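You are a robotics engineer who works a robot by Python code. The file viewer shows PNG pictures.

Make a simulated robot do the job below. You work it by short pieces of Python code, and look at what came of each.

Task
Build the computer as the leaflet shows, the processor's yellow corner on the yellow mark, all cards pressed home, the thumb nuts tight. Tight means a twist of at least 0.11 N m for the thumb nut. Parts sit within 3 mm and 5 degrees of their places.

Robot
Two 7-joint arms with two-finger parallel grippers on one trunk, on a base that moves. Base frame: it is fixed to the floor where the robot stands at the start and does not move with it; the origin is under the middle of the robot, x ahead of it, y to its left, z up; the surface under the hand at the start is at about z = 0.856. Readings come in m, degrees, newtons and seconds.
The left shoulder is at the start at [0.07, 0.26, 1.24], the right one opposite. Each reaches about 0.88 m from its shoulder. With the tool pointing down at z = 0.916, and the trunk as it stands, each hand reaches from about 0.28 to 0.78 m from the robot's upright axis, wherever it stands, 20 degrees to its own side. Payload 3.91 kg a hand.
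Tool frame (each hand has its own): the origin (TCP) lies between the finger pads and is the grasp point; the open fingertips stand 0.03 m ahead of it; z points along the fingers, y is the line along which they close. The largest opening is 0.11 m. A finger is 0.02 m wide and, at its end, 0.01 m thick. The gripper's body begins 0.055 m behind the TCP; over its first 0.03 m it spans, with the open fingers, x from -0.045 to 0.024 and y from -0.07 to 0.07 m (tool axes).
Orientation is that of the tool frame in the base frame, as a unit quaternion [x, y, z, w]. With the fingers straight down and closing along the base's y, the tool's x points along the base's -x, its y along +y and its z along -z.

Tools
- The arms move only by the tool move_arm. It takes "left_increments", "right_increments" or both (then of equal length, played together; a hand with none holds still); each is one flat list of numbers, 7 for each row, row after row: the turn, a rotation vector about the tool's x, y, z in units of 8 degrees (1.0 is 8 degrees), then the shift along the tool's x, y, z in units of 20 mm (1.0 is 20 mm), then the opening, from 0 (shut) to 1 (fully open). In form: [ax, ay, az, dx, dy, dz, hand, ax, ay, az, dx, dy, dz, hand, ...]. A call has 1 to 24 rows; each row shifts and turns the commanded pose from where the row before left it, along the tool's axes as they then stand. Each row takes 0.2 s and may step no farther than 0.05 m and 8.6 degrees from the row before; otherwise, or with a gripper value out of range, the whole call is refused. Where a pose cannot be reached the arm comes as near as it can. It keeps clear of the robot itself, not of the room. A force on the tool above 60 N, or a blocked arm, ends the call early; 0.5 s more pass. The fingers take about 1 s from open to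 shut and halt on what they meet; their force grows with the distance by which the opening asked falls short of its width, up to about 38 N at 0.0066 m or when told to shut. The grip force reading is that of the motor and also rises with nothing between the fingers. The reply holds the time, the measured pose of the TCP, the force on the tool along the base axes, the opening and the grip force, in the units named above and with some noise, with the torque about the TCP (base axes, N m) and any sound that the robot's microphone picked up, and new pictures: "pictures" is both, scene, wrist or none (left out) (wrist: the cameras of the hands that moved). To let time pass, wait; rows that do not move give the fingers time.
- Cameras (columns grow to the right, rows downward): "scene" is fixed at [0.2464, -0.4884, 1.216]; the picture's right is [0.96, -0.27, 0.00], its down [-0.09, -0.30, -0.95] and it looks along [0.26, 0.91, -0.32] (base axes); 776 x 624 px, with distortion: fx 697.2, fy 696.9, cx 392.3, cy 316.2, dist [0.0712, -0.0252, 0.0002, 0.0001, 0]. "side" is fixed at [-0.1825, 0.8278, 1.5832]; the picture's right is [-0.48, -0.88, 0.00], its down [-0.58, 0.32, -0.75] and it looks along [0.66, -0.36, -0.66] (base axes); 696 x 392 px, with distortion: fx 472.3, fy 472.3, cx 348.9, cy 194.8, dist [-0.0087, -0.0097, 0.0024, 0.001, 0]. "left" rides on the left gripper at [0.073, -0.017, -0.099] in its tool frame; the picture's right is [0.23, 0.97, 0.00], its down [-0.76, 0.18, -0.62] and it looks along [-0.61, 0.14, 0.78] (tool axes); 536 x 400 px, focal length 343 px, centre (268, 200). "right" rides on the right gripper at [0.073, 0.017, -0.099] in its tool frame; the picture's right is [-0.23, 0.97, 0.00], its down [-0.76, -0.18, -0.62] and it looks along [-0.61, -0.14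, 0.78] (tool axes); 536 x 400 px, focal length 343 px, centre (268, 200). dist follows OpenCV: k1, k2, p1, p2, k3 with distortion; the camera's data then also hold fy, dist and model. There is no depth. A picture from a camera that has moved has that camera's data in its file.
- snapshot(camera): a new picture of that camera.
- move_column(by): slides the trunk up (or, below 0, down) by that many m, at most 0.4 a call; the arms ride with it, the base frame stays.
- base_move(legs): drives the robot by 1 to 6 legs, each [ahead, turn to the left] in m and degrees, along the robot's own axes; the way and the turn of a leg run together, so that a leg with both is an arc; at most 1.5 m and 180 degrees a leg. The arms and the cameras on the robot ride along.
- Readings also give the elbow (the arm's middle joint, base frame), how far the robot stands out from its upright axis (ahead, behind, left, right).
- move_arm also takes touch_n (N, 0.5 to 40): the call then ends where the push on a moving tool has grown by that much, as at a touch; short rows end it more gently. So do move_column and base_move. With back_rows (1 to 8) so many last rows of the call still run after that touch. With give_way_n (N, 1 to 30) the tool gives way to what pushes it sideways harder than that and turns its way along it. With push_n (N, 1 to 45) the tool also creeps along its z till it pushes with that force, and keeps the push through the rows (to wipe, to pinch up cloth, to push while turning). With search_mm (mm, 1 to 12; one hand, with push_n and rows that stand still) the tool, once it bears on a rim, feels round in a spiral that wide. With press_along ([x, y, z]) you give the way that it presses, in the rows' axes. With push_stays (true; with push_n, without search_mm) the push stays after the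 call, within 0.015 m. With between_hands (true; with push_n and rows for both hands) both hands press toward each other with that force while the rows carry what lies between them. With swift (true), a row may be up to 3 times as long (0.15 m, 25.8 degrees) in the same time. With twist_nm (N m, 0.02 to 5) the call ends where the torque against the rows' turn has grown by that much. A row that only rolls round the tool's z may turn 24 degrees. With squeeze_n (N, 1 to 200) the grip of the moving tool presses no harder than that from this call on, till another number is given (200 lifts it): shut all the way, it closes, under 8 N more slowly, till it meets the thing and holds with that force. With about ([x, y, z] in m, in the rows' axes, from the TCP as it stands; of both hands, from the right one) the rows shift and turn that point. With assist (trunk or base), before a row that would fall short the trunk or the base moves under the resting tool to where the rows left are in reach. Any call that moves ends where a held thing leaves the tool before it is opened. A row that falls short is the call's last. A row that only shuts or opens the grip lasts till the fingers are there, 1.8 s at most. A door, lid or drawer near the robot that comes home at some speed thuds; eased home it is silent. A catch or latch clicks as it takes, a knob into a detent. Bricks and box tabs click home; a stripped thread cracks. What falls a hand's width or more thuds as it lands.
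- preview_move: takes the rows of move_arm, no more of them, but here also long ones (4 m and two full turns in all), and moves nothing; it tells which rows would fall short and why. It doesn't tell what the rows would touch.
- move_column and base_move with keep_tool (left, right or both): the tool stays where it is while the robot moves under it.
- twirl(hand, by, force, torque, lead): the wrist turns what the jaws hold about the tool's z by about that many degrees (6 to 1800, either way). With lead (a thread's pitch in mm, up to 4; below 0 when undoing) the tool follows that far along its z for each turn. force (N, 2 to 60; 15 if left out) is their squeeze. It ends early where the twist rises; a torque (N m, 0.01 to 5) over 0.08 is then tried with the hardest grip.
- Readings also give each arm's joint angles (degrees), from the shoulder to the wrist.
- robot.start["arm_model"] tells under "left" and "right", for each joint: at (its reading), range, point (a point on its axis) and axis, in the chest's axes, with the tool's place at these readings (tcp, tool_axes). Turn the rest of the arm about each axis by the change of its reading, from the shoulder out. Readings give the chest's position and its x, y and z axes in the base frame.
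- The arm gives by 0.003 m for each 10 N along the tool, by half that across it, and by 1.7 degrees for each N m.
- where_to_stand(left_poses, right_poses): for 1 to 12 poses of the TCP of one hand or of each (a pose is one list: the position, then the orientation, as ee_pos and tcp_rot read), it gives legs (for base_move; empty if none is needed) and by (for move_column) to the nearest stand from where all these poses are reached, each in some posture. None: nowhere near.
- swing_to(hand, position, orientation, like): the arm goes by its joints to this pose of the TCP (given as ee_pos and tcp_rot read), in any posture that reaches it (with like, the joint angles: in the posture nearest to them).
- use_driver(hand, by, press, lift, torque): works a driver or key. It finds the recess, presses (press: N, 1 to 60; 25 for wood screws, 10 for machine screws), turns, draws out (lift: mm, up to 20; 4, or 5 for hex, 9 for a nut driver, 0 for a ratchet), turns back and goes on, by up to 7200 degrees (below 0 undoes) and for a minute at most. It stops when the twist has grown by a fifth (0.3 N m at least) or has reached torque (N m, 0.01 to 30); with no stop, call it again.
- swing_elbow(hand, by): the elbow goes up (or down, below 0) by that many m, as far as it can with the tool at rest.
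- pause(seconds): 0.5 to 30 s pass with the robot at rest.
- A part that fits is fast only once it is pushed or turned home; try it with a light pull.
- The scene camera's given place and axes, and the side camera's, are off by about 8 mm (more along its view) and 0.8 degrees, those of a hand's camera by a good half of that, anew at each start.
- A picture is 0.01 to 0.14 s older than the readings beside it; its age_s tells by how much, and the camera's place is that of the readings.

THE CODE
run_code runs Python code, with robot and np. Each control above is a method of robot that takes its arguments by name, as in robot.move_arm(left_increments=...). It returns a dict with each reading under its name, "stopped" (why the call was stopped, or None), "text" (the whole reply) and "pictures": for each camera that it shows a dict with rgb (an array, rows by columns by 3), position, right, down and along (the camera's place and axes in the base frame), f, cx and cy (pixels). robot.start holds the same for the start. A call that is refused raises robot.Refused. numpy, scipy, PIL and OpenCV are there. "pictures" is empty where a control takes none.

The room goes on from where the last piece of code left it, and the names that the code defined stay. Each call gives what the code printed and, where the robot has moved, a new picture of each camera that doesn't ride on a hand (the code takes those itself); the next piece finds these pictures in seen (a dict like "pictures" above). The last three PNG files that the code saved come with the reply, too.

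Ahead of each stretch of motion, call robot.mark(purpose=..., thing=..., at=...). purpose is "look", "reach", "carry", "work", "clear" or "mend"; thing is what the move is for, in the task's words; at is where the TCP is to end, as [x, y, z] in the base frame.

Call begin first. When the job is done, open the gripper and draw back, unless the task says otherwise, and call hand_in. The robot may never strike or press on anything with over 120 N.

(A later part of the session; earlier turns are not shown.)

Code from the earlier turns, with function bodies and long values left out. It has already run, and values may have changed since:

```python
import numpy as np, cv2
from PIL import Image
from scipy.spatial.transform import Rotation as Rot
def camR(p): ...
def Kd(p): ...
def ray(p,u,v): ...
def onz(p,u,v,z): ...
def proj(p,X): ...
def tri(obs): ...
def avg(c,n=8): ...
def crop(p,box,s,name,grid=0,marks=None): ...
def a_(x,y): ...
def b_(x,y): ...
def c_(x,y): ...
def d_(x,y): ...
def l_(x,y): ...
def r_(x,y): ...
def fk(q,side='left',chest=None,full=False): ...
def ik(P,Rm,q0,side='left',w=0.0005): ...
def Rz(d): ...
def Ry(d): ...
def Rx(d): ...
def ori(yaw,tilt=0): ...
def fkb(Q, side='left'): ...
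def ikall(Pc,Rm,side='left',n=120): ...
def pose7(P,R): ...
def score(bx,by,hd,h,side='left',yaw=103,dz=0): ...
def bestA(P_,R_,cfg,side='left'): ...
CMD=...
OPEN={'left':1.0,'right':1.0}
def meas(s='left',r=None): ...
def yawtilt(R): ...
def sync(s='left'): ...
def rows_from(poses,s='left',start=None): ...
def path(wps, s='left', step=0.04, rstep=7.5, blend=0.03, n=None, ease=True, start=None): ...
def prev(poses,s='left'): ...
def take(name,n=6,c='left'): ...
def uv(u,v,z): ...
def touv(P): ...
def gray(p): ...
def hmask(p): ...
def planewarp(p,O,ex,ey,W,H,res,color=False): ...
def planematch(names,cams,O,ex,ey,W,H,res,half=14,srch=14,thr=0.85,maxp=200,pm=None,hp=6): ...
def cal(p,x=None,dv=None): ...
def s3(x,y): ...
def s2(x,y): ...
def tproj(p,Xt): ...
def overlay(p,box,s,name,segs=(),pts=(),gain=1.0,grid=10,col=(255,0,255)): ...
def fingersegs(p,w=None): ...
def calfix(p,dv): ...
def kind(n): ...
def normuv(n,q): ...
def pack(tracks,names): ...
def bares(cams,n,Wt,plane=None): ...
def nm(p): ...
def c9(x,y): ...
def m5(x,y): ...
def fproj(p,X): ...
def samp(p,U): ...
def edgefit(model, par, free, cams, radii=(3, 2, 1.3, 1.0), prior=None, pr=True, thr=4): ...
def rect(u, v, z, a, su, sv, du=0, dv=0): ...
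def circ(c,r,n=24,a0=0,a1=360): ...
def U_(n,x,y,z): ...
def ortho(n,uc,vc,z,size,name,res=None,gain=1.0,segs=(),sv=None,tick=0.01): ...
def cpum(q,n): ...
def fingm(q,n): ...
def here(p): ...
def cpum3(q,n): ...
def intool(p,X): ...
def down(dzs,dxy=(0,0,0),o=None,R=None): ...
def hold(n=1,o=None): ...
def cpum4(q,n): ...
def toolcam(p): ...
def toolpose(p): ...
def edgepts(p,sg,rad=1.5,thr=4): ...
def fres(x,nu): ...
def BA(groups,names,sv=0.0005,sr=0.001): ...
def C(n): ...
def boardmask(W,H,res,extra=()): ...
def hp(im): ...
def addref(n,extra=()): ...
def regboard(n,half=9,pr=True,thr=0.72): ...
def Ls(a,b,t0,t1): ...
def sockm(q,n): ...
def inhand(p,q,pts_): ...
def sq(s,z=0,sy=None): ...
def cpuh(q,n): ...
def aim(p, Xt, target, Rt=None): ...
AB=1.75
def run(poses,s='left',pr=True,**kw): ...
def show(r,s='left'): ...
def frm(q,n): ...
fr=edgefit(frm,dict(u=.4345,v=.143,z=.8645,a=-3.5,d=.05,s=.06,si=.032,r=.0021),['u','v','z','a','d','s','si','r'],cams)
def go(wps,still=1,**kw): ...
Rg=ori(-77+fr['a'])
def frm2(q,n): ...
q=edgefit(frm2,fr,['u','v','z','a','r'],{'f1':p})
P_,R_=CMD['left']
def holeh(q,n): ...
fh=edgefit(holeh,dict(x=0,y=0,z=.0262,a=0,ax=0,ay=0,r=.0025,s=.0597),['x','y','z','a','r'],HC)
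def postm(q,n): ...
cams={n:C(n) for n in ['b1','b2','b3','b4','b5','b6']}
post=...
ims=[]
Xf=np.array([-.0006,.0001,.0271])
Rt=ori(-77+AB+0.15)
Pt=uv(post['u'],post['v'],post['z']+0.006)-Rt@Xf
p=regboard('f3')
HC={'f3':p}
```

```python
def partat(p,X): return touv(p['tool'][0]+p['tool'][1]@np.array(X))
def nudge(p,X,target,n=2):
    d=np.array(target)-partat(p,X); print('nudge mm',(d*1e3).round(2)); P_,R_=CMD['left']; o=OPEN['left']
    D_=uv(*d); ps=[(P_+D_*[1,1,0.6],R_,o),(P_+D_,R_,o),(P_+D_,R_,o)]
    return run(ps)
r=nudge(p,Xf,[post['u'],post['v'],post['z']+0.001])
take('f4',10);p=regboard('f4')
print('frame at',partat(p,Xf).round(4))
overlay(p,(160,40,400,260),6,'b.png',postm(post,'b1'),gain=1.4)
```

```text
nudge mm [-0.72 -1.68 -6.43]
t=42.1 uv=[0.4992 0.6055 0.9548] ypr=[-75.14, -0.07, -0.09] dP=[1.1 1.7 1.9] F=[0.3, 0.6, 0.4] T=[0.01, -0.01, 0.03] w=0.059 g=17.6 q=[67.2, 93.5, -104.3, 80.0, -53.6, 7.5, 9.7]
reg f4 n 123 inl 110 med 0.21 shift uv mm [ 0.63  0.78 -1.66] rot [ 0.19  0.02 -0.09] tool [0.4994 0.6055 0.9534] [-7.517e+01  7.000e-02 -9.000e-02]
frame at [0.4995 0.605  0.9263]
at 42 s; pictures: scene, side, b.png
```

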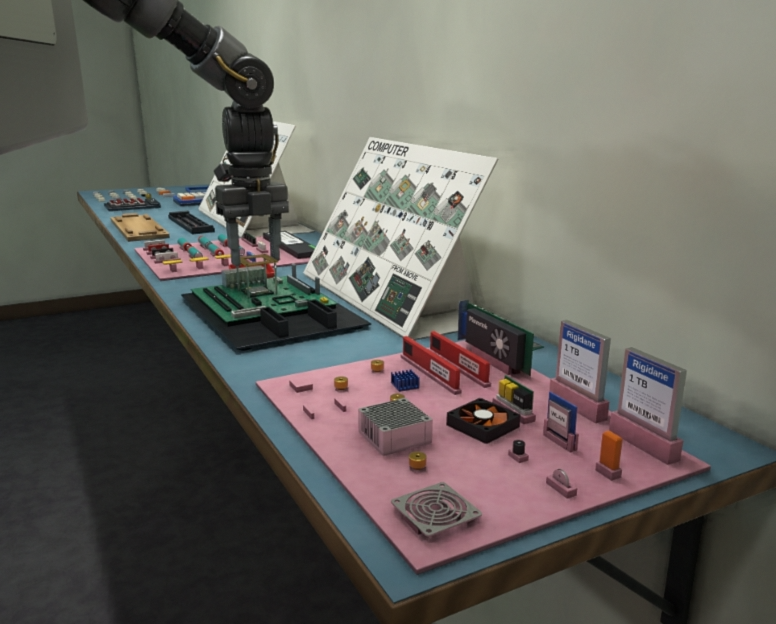

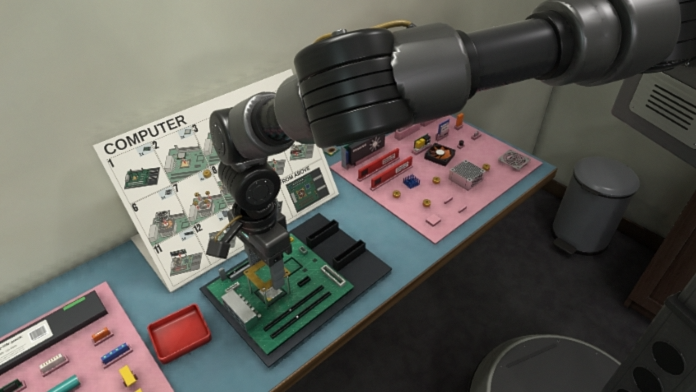

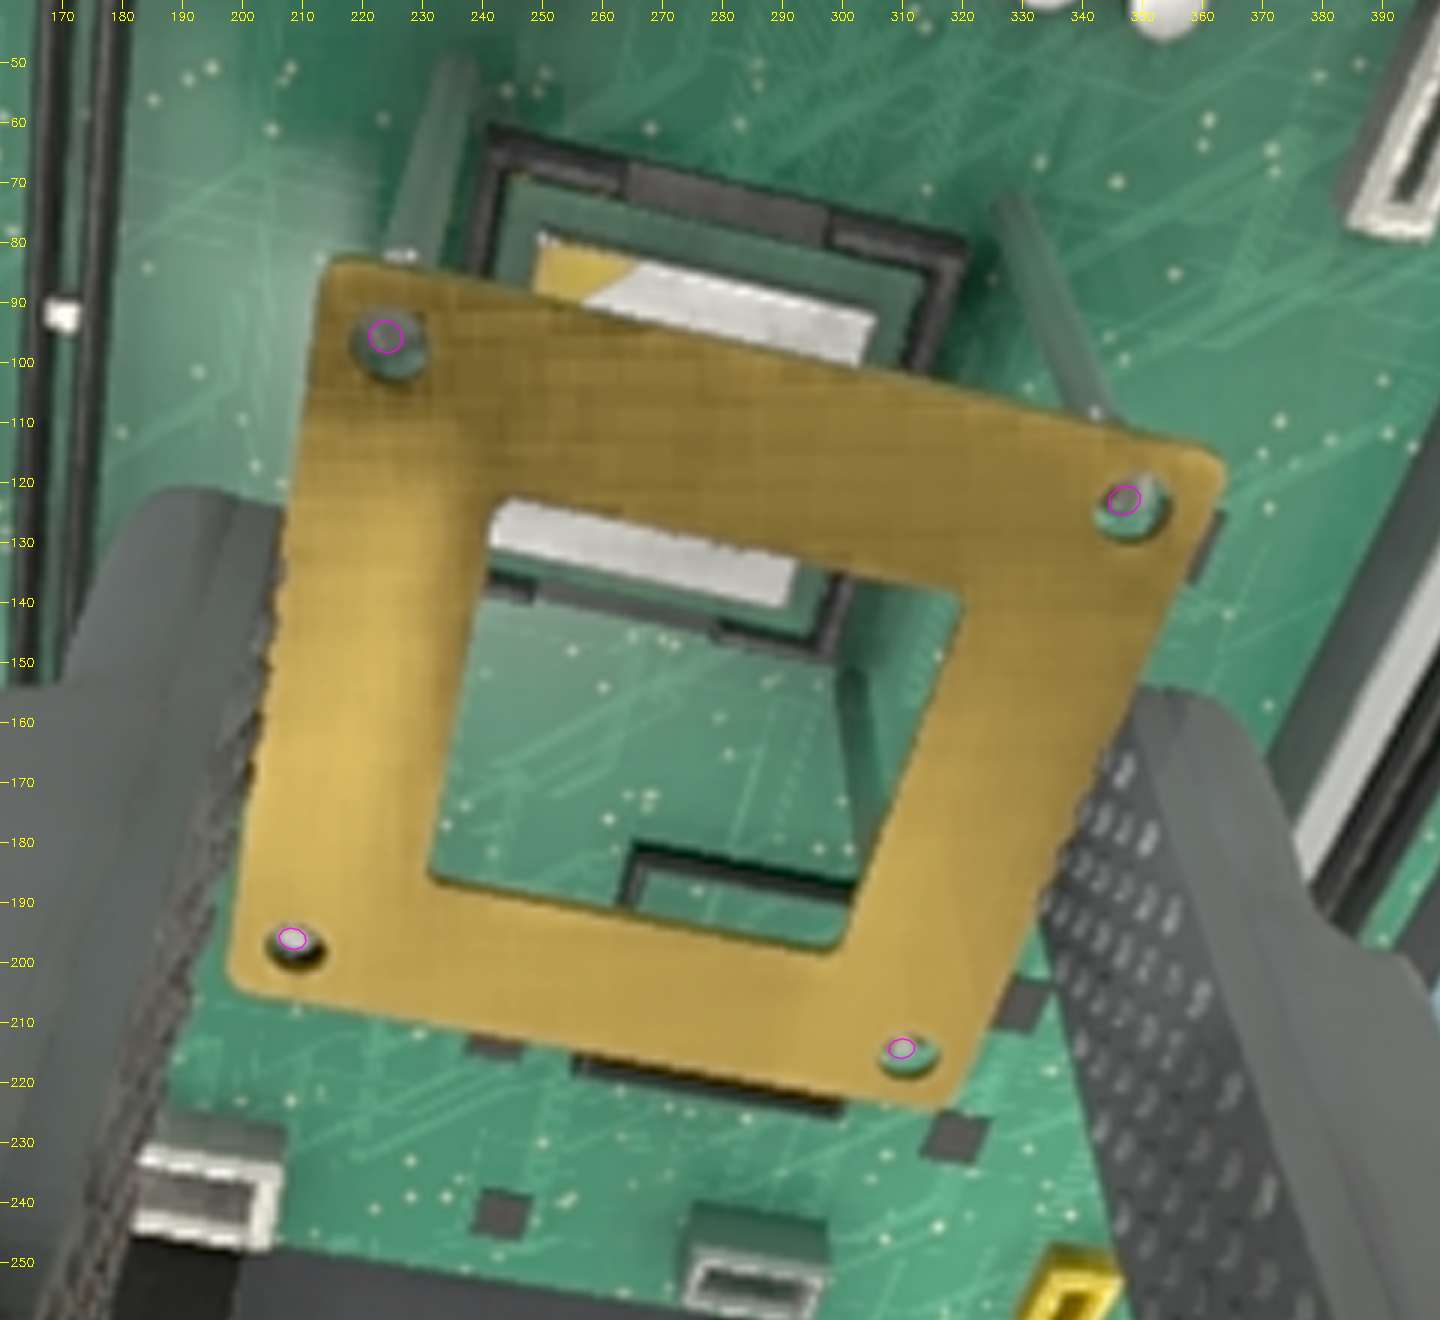

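```python
r=run(down([0.002,0.002,0.003]+[0.005]*8+[0.002,0.0015]+[0.001]*6,dxy=uv(-0.0004,0,0)),touch_n=3.5)
take('f5',10);p=regboard('f5');HC={'f5':p}
print('frame at',partat(p,Xf).round(4))
fh3=edgefit(holeh,fh,['x','y','z','a','ax','ay'],HC)
overlay(p,(160,40,400,260),6,'b.png',[],gain=1.4)
```

```text
t=43.7 uv=[0.4998 0.606  0.9442] ypr=[-75.14, -0.23, -0.11] dP=[2.1 2.2 0. ] F=[0.2, 0.0, -0.3] T=[0.0, 0.0, 0.04] w=0.059 g=16.8 q=[65.7, 92.6, -105.3, 79.2, -51.1, 8.1, 10.2]
   > stopped in row 6 (left hand): the force on the tool changed by as much as was asked; the commanded pose now lies on the row's line, as far along as the tool got
reg f5 n 129 inl 120 med 0.2 shift uv mm [-0.74 -0.13 -0.82] rot [ 0.03  0.05 -0.03] tool [0.4982 0.6058 0.9435] [-75.15  -0.12  -0.15]
frame at [0.4983 0.6051 0.9164]
{'x': -0.0005, 'y': 0.0002, 'z': 0.0249, 'a': 0.03, 'ax': -0.1, 'ay': 1.29} n 83 med 0.13
at 44 s; pictures: scene, side, b.png
```

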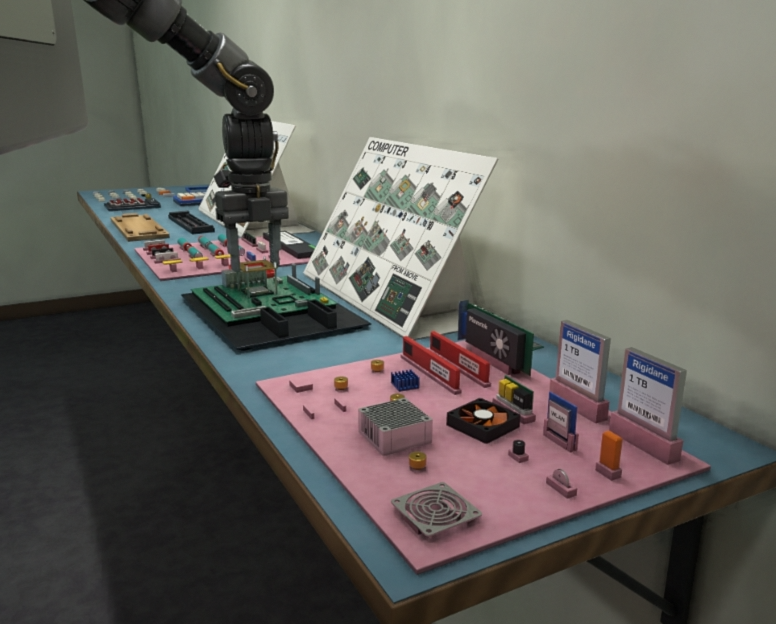

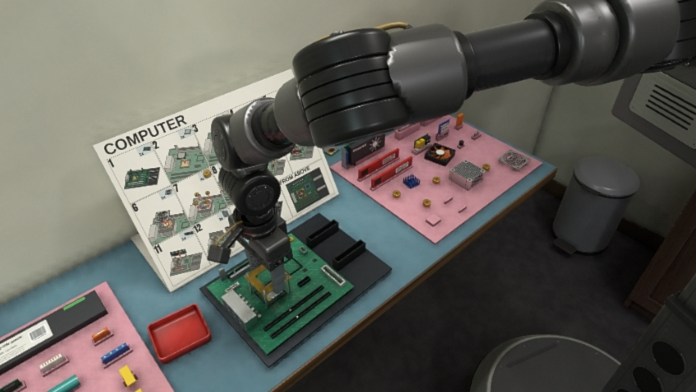

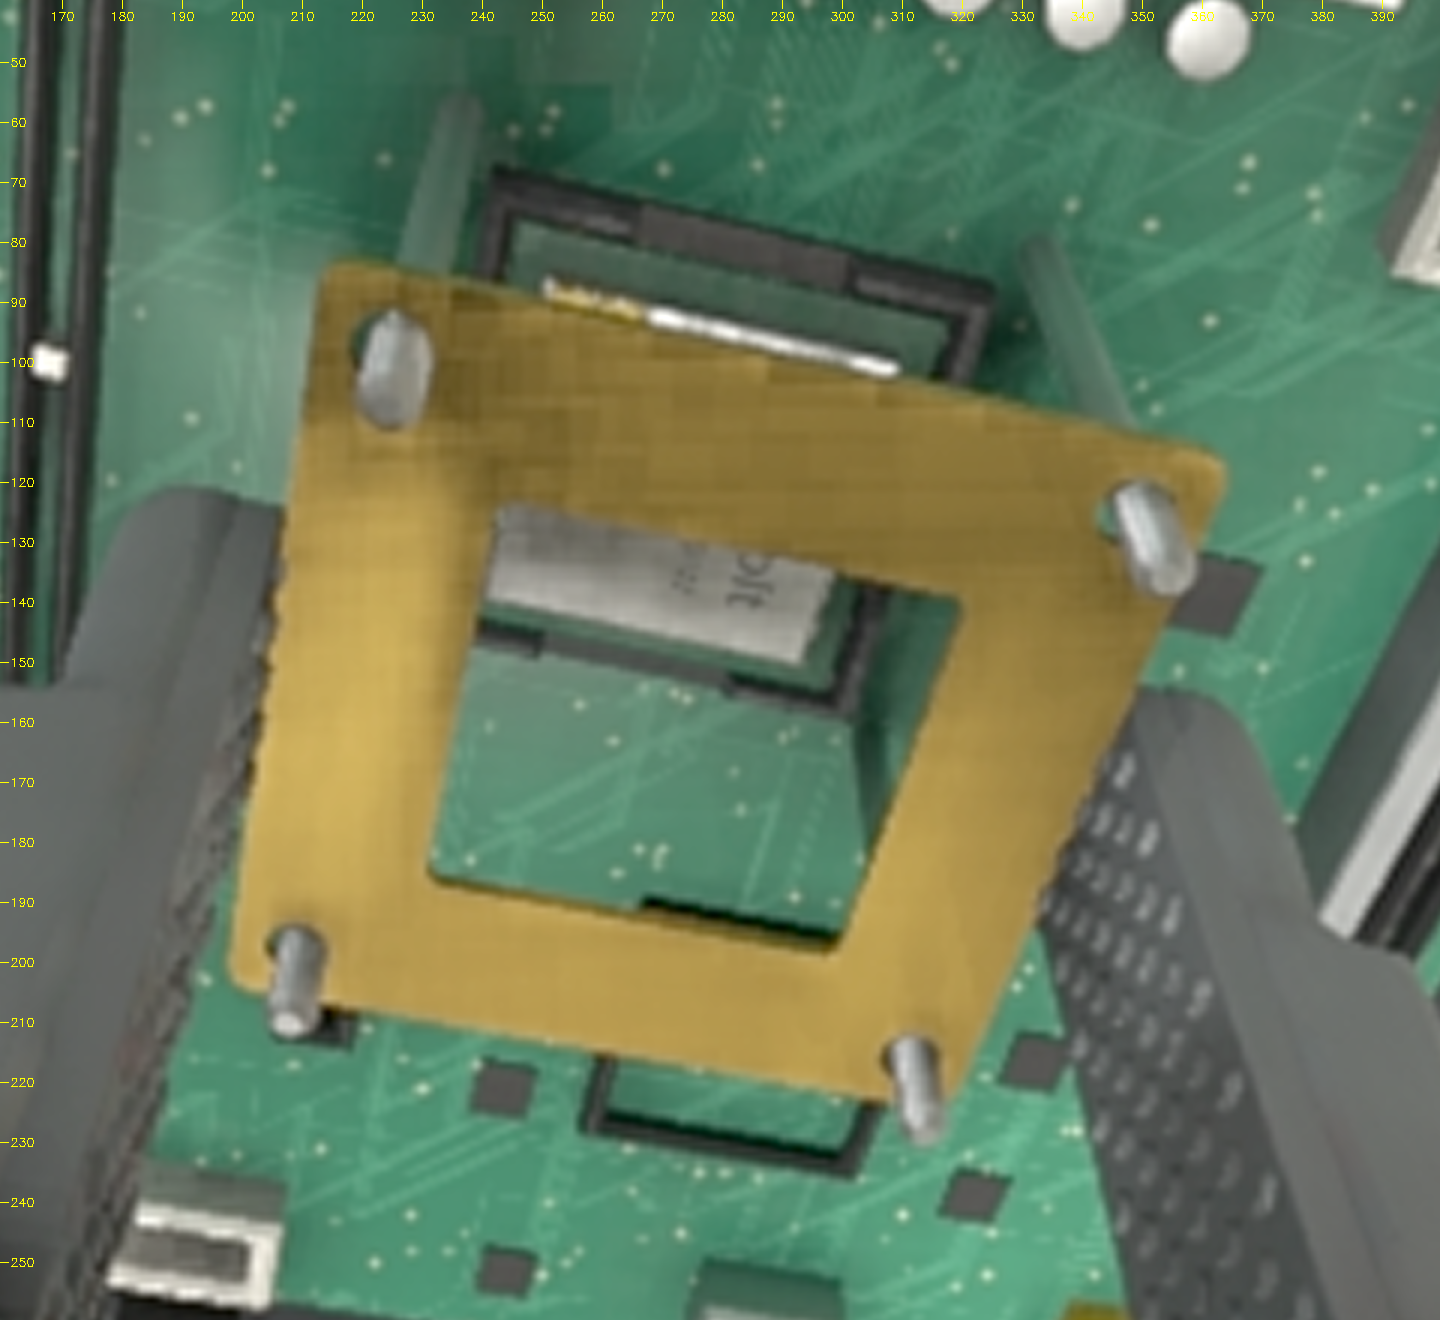

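```python
r=run(down([0.001,0.003]+[0.005]*6+[0.003,0.002]+[0.001]*7,dxy=uv(0.0006,0,0)),touch_n=4)
take('f6',10);p=regboard('f6');HC={'f6':p}
fh3=edgefit(holeh,fh3,['x','y','z','a','ax','ay'],HC)
print('frame at',partat(p,Xf).round(4))
overlay(p,(160,40,400,260),6,'b.png',[],gain=1.4)
```

```text
t=47.5 uv=[0.498  0.6047 0.9013] ypr=[-75.14, -0.23, -0.11] dP=[-0.4  0.9  0. ] F=[0.2, -0.1, 0.7] T=[-0.02, 0.02, -0.02] w=0.059 g=17.7 q=[60.0, 87.7, -109.4, 74.8, -41.4, 10.6, 12.9]
   > stopped in row 16 (left hand): the force on the tool changed by as much as was asked; the commanded pose now lies on the row's line, as far along as the tool got
reg f6 n 56 inl 54 med 0.2 shift uv mm [-0.5   0.75 -0.79] rot [-0.    0.01 -0.04] tool [0.4987 0.6055 0.9005] [-7.513e+01 -2.200e-01 -6.000e-02]
{'x': -0.0007, 'y': 0.0001, 'z': 0.0258, 'a': 0.21, 'ax': 0.06, 'ay': 0.31} n 84 med 0.12
frame at [0.4987 0.6047 0.8734]
at 47 s; pictures: scene, side, b.png
```

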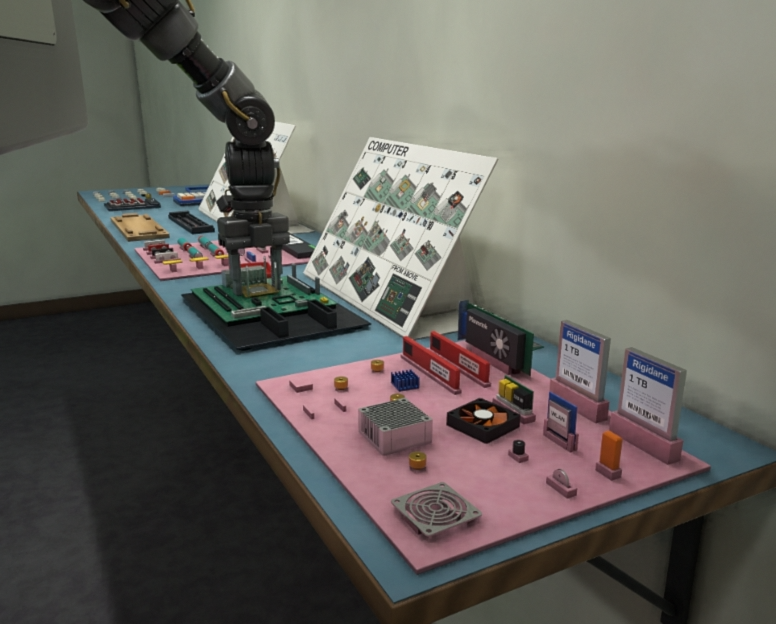

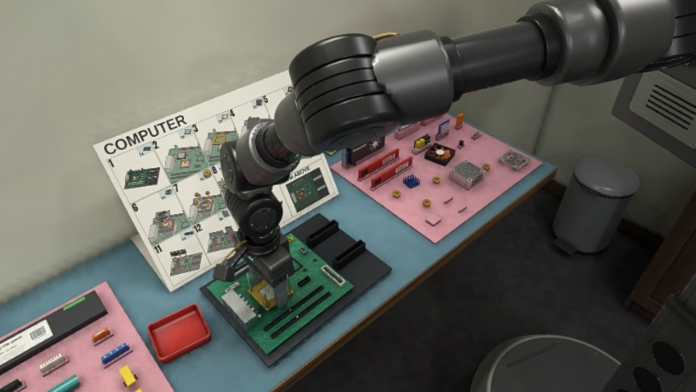

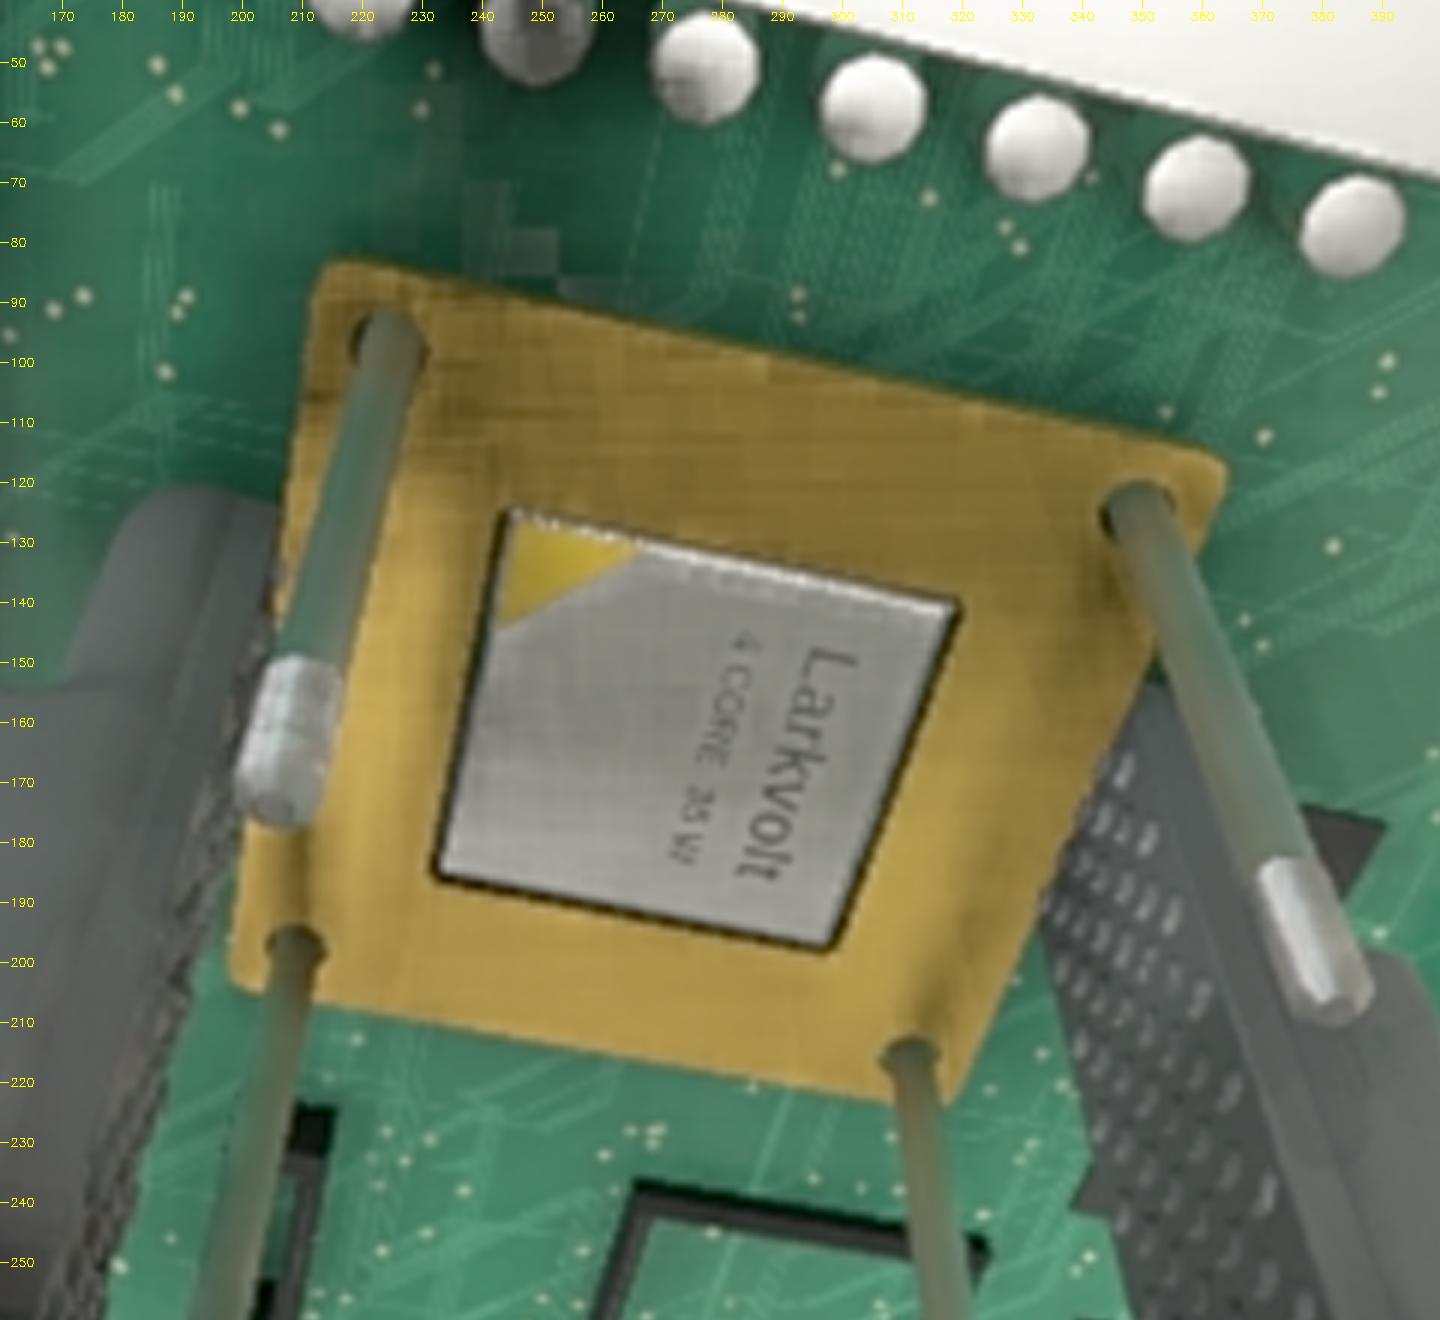

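```python
robot.mark(purpose="clear",thing="yellow frame",at=uv(0.499,0.605,0.97).tolist())
r=run(hold(1,0.655),pr=False)
P_,R_=CMD['left']
r=go([(np.r_[P_[:2],0.972],None,None)],still=0,step=0.035,pr=False)
robot.mark(purpose="reach",thing="heat sink",at=uv(0.4717,0.0598,0.896).tolist())
Rg=ori(-77.2)
r=go([(uv(0.49,0.33,0.975),Rg,0.69),(uv(0.4717,0.0598,0.96),Rg,0.69),(uv(0.4717,0.0598,0.93),Rg,0.69)])
p=take('h1',10);here(p);p=C('h1')
def hsm(q,n):
    cs=rect(q['u'],q['v'],q['z'],q['a'],q['d'],q['d'])[:4]
    return [circ(c,q['r'],12) for c in cs]
hs=edgefit(hsm,dict(u=.4717,v=.0598,z=.8822,a=-.2,d=.05,r=.0025),['u','v','z','a','r'],{'h1':p},radii=(4,3,2,1.3,1))
print(intool(p,uv(hs['u'],hs['v'],hs['z'])))
overlay(p,(100,30,500,310),3.8,'a.png',hsm(hs,'h1'))
```

```text
t=52.8 uv=[0.4709 0.0607 0.9292] ypr=[-77.18, 0.0, 0.0] dP=[-0.8  0.9 -0.8] F=[-0.1, -0.4, 0.5] T=[0.01, 0.04, 0.0] w=0.076 g=0.1 q=[75.2, 31.1, -109.3, 114.7, -70.3, -22.6, 100.7]
tool uv [0.471  0.0611 0.9293] [-7.709e+01  4.000e-02  3.000e-02] err vs cmd (uv mm) [-0.7  1.3 -0.7]
{'u': 0.4705, 'v': 0.0591, 'z': 0.8833, 'a': -0.4, 'r': 0.0025} n 53 med 0.12
[-1.96 -0.48 46.06]
at 53 s; pictures: scene, side, a.png
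```

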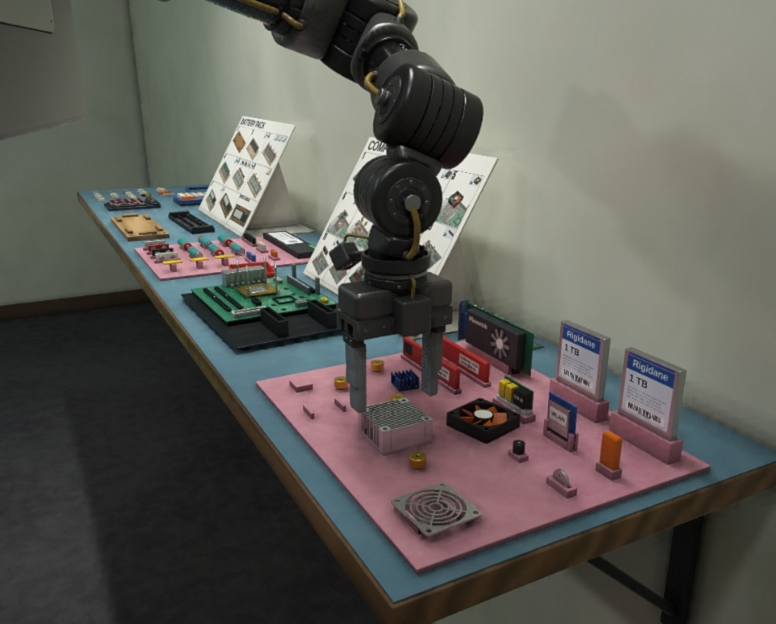

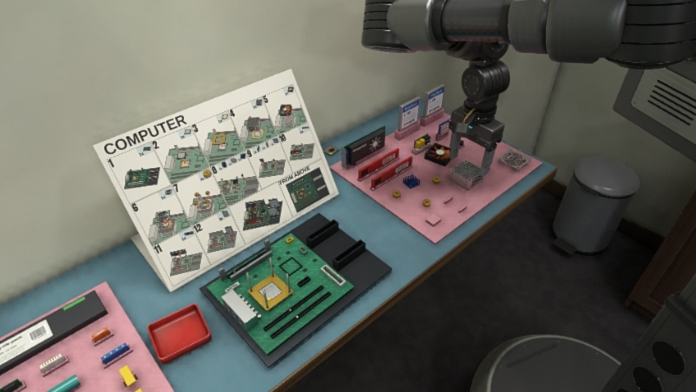

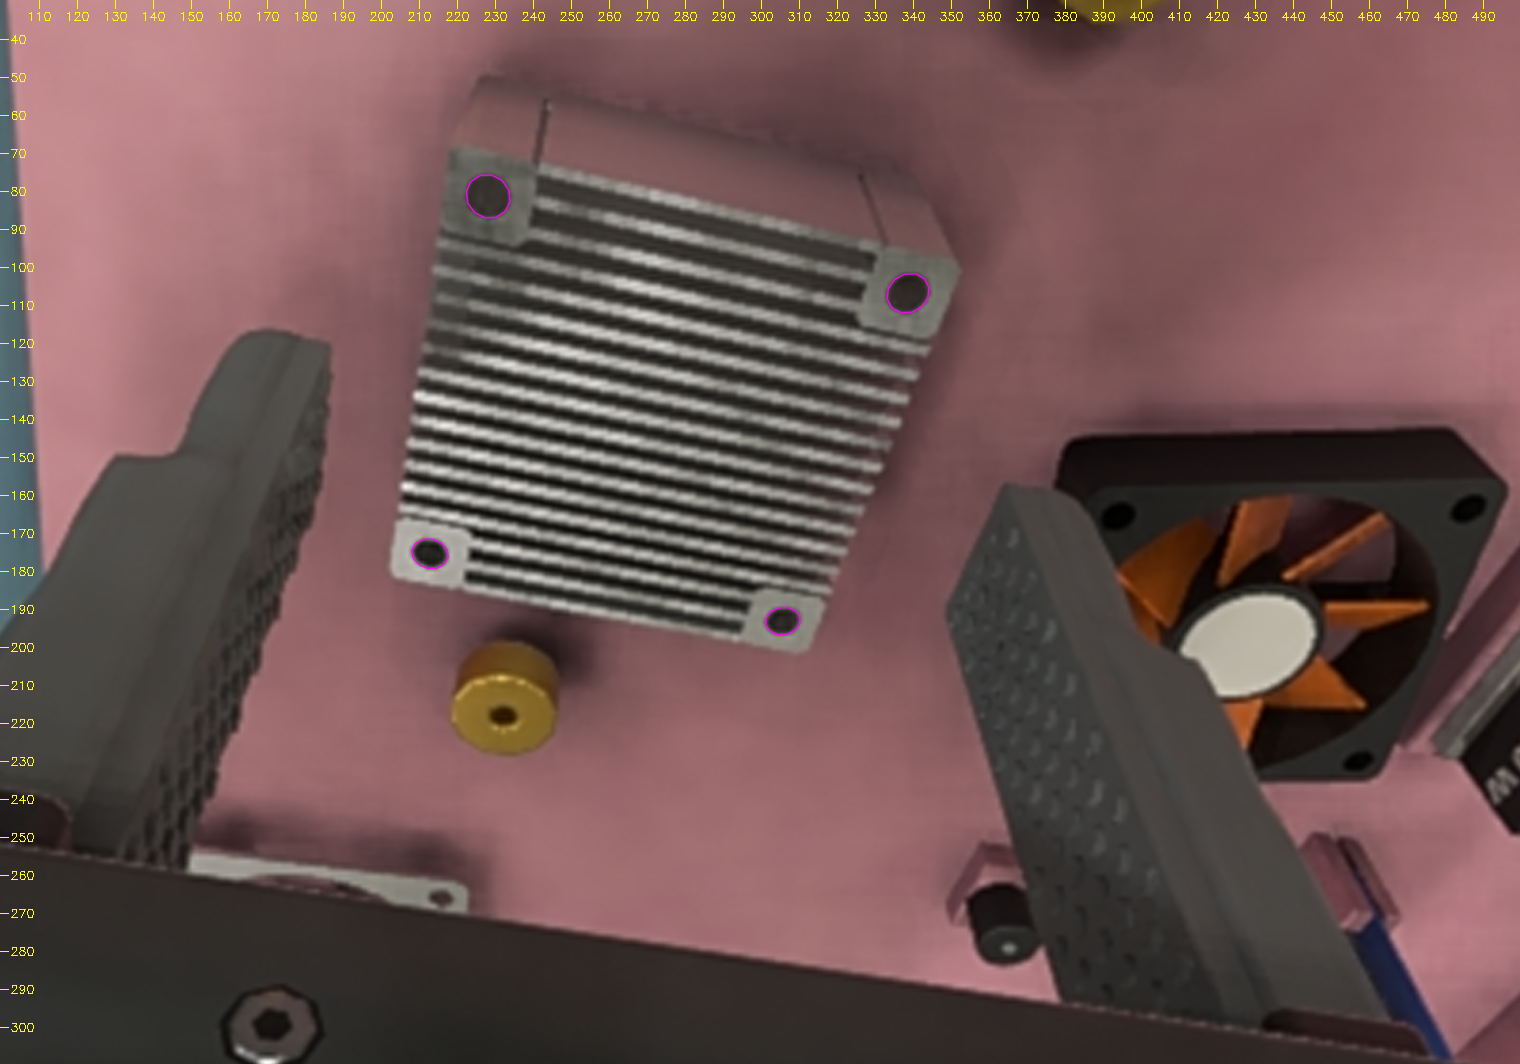

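```python
P_,R_=CMD['left']
r=go([(P_+uv(-0.0003,-0.0016,-0.034),ori(-77.4),None)],still=0,step=0.018)
r=run(hold(1,0.0),squeeze_n=30)
robot.mark(purpose="carry",thing="heat sink",at=uv(0.499,0.605,0.915).tolist())
r=run(down([-0.004,-0.012,-0.02,-0.014,0]))
p=take('h2',10);here(p);p=C('h2');HC={'h2':p}
hh=edgefit(holeh,dict(x=0,y=0,z=.012,a=0,ax=0,ay=0,r=.0025,s=.06,far=0),['x','y','z','a','r'],HC,radii=(4,3,2,1.3,1))
hh2=edgefit(holeh,hh,['x','y','z','a','r','ax','ay'],HC)
overlay(p,(150,60,410,280),5.5,'a.png',holeh(hh,'h2'))
q=take('scene_h2',8,'scene');crop(q,(340,300,460,440),7,'b.png',10)
```

```text
t=54.0 uv=[0.4717 0.0578 0.8964] ypr=[-77.18, 0.0, 0.0] dP=[ 0.3 -0.4  0.4] F=[-0.3, 0.0, 0.1] T=[0.02, 0.03, -0.04] w=0.076 g=0.1 q=[72.4, 29.9, -111.3, 110.0, -66.2, -24.4, 96.7]
t=54.9 uv=[0.4718 0.0575 0.8963] ypr=[-77.34, 0.09, -0.07] dP=[ 0.4 -0.7  0.3] F=[0.1, 0.2, 0.1] T=[0.03, 0.05, -0.02] w=0.0593 g=27.5 q=[72.4, 29.9, -111.3, 109.9, -66.2, -24.3, 96.3]
t=56.3 uv=[0.4724 0.058  0.9455] ypr=[-77.34, 0.18, -0.14] dP=[ 1.  -0.2 -0.5] F=[-0.1, 0.9, -1.4] T=[-0.02, 0.0, 0.0] w=0.0593 g=27.6 q=[77.8, 30.8, -108.9, 117.0, -71.9, -20.6, 103.2]
tool uv [0.4731 0.0581 0.9456] [-7.737e+01  1.100e-01 -7.000e-02] err vs cmd (uv mm) [ 1.7 -0.1 -0.4]
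{'x': 0.001, 'y': 0.0001, 'z': 0.0123, 'a': -0.13, 'r': 0.0025} n 53 med 0.12
{'x': 0.001, 'y': 0.0001, 'z': 0.0122, 'a': -0.15, 'r': 0.0025, 'ax': -0.02, 'ay': 0.04} n 55 med 0.12
at 56 s; pictures: scene, side, a.png, b.png
```

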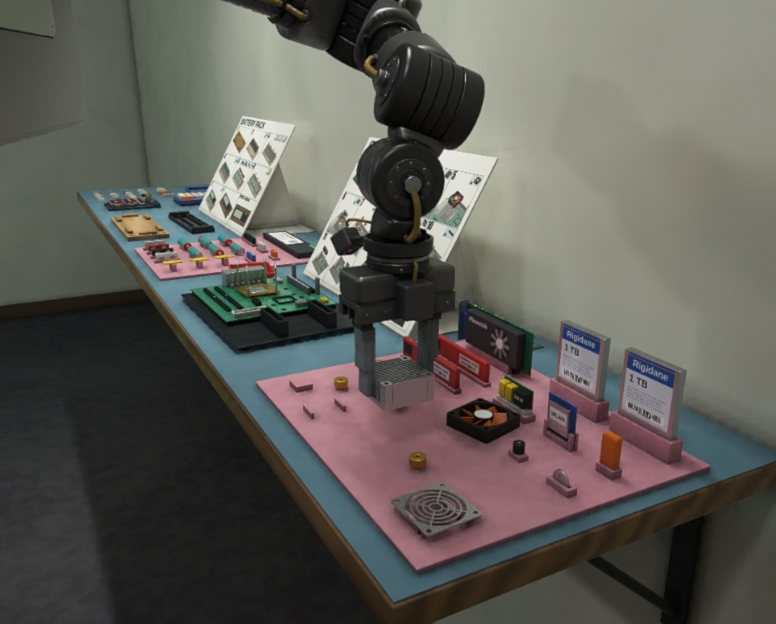

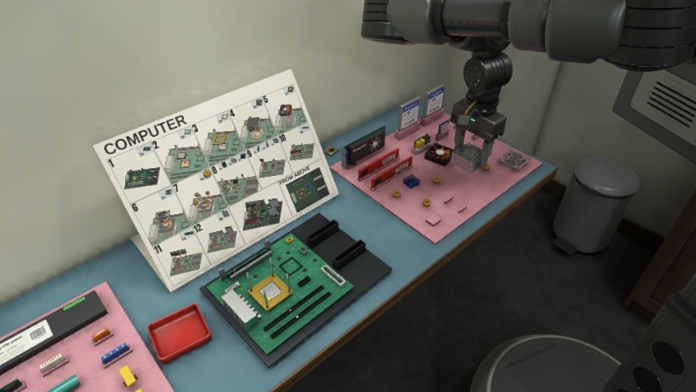

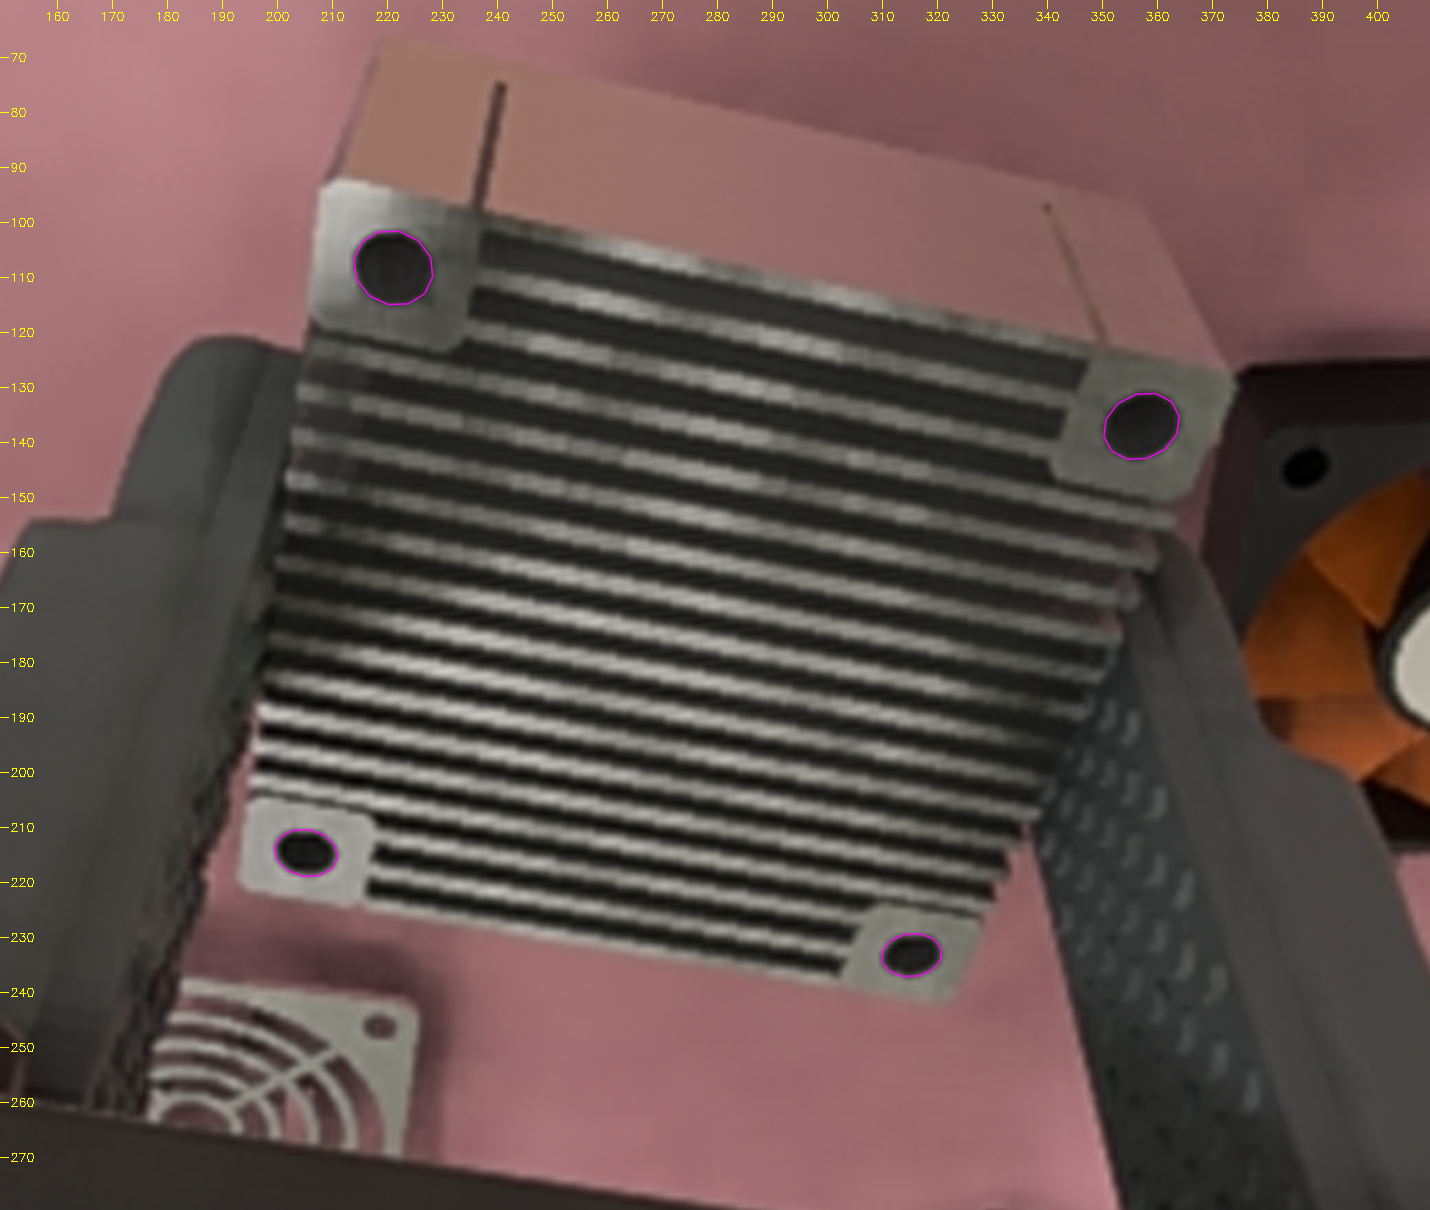

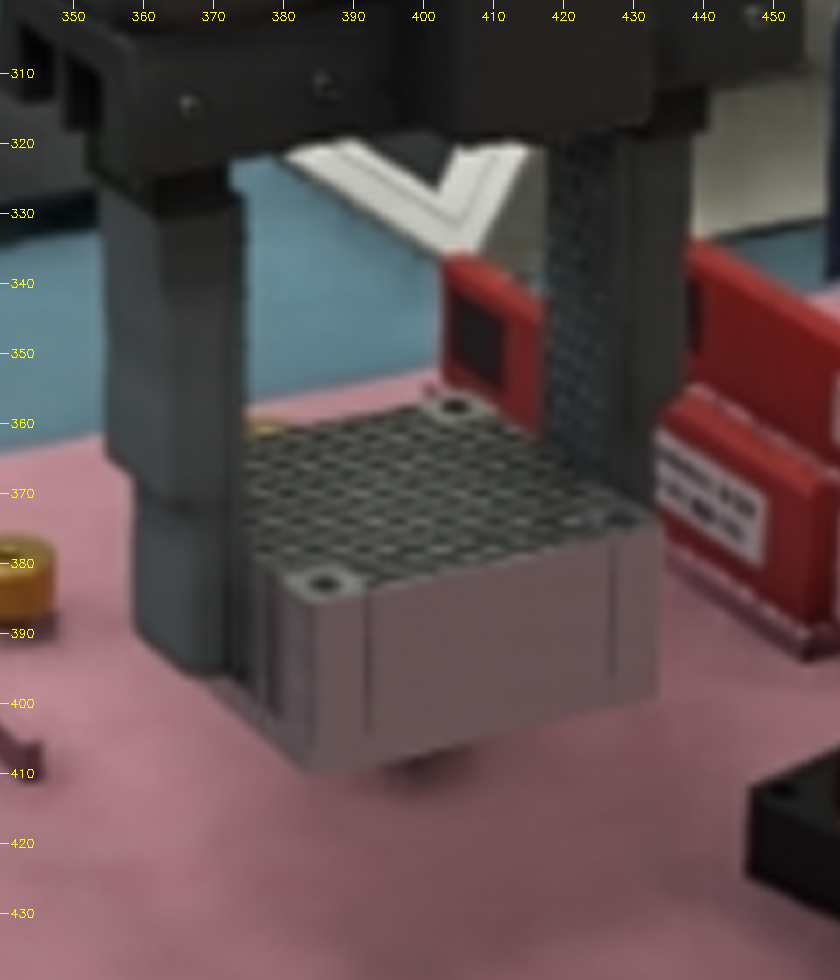

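```python
Xh=np.array([.001,.0001,.0395]); Rt=ori(-77+AB-0.14)
OFF=uv(0.0004,0.0015,0.0003)
Pt=uv(post['u'],post['v'],post['z']+0.004)-Rt@Xh-OFF
r=go([(uv(0.49,0.25,0.985),Rt,None),(np.r_[Pt[:2],1.0],Rt,None),(Pt,Rt,None)],blend=0.025)
take('h3',10);p=regboard('h3');HC={'h3':p}
hh3=edgefit(holeh,hh,['x','y','z','a'],HC)
print('at',partat(p,Xh).round(4))
overlay(p,(140,20,420,260),5,'b.png',postm(post,'b1'),gain=1.3)
```

```text
t=59.8 uv=[0.4985 0.6036 0.9684] ypr=[-75.46, 0.07, 0.09] dP=[-0.   1.3 -1. ] F=[-0.6, 0.5, -0.5] T=[-0.01, 0.02, 0.03] w=0.0593 g=27.4 q=[75.2, 94.8, -108.9, 81.3, -56.8, 6.0, 8.7]
reg h3 n 28 inl 27 med 0.12 shift uv mm [-0.38  0.13 -0.93] rot [ 0. -0. -0.] tool [0.4981 0.6039 0.9681] [-7.534e+01  2.000e-02  1.100e-01]
{'x': 0.001, 'y': 0.0, 'z': 0.0123, 'a': -0.15} n 52 med 0.13
at [0.4983 0.6049 0.9286]
at 60 s; pictures: scene, side, b.png
```

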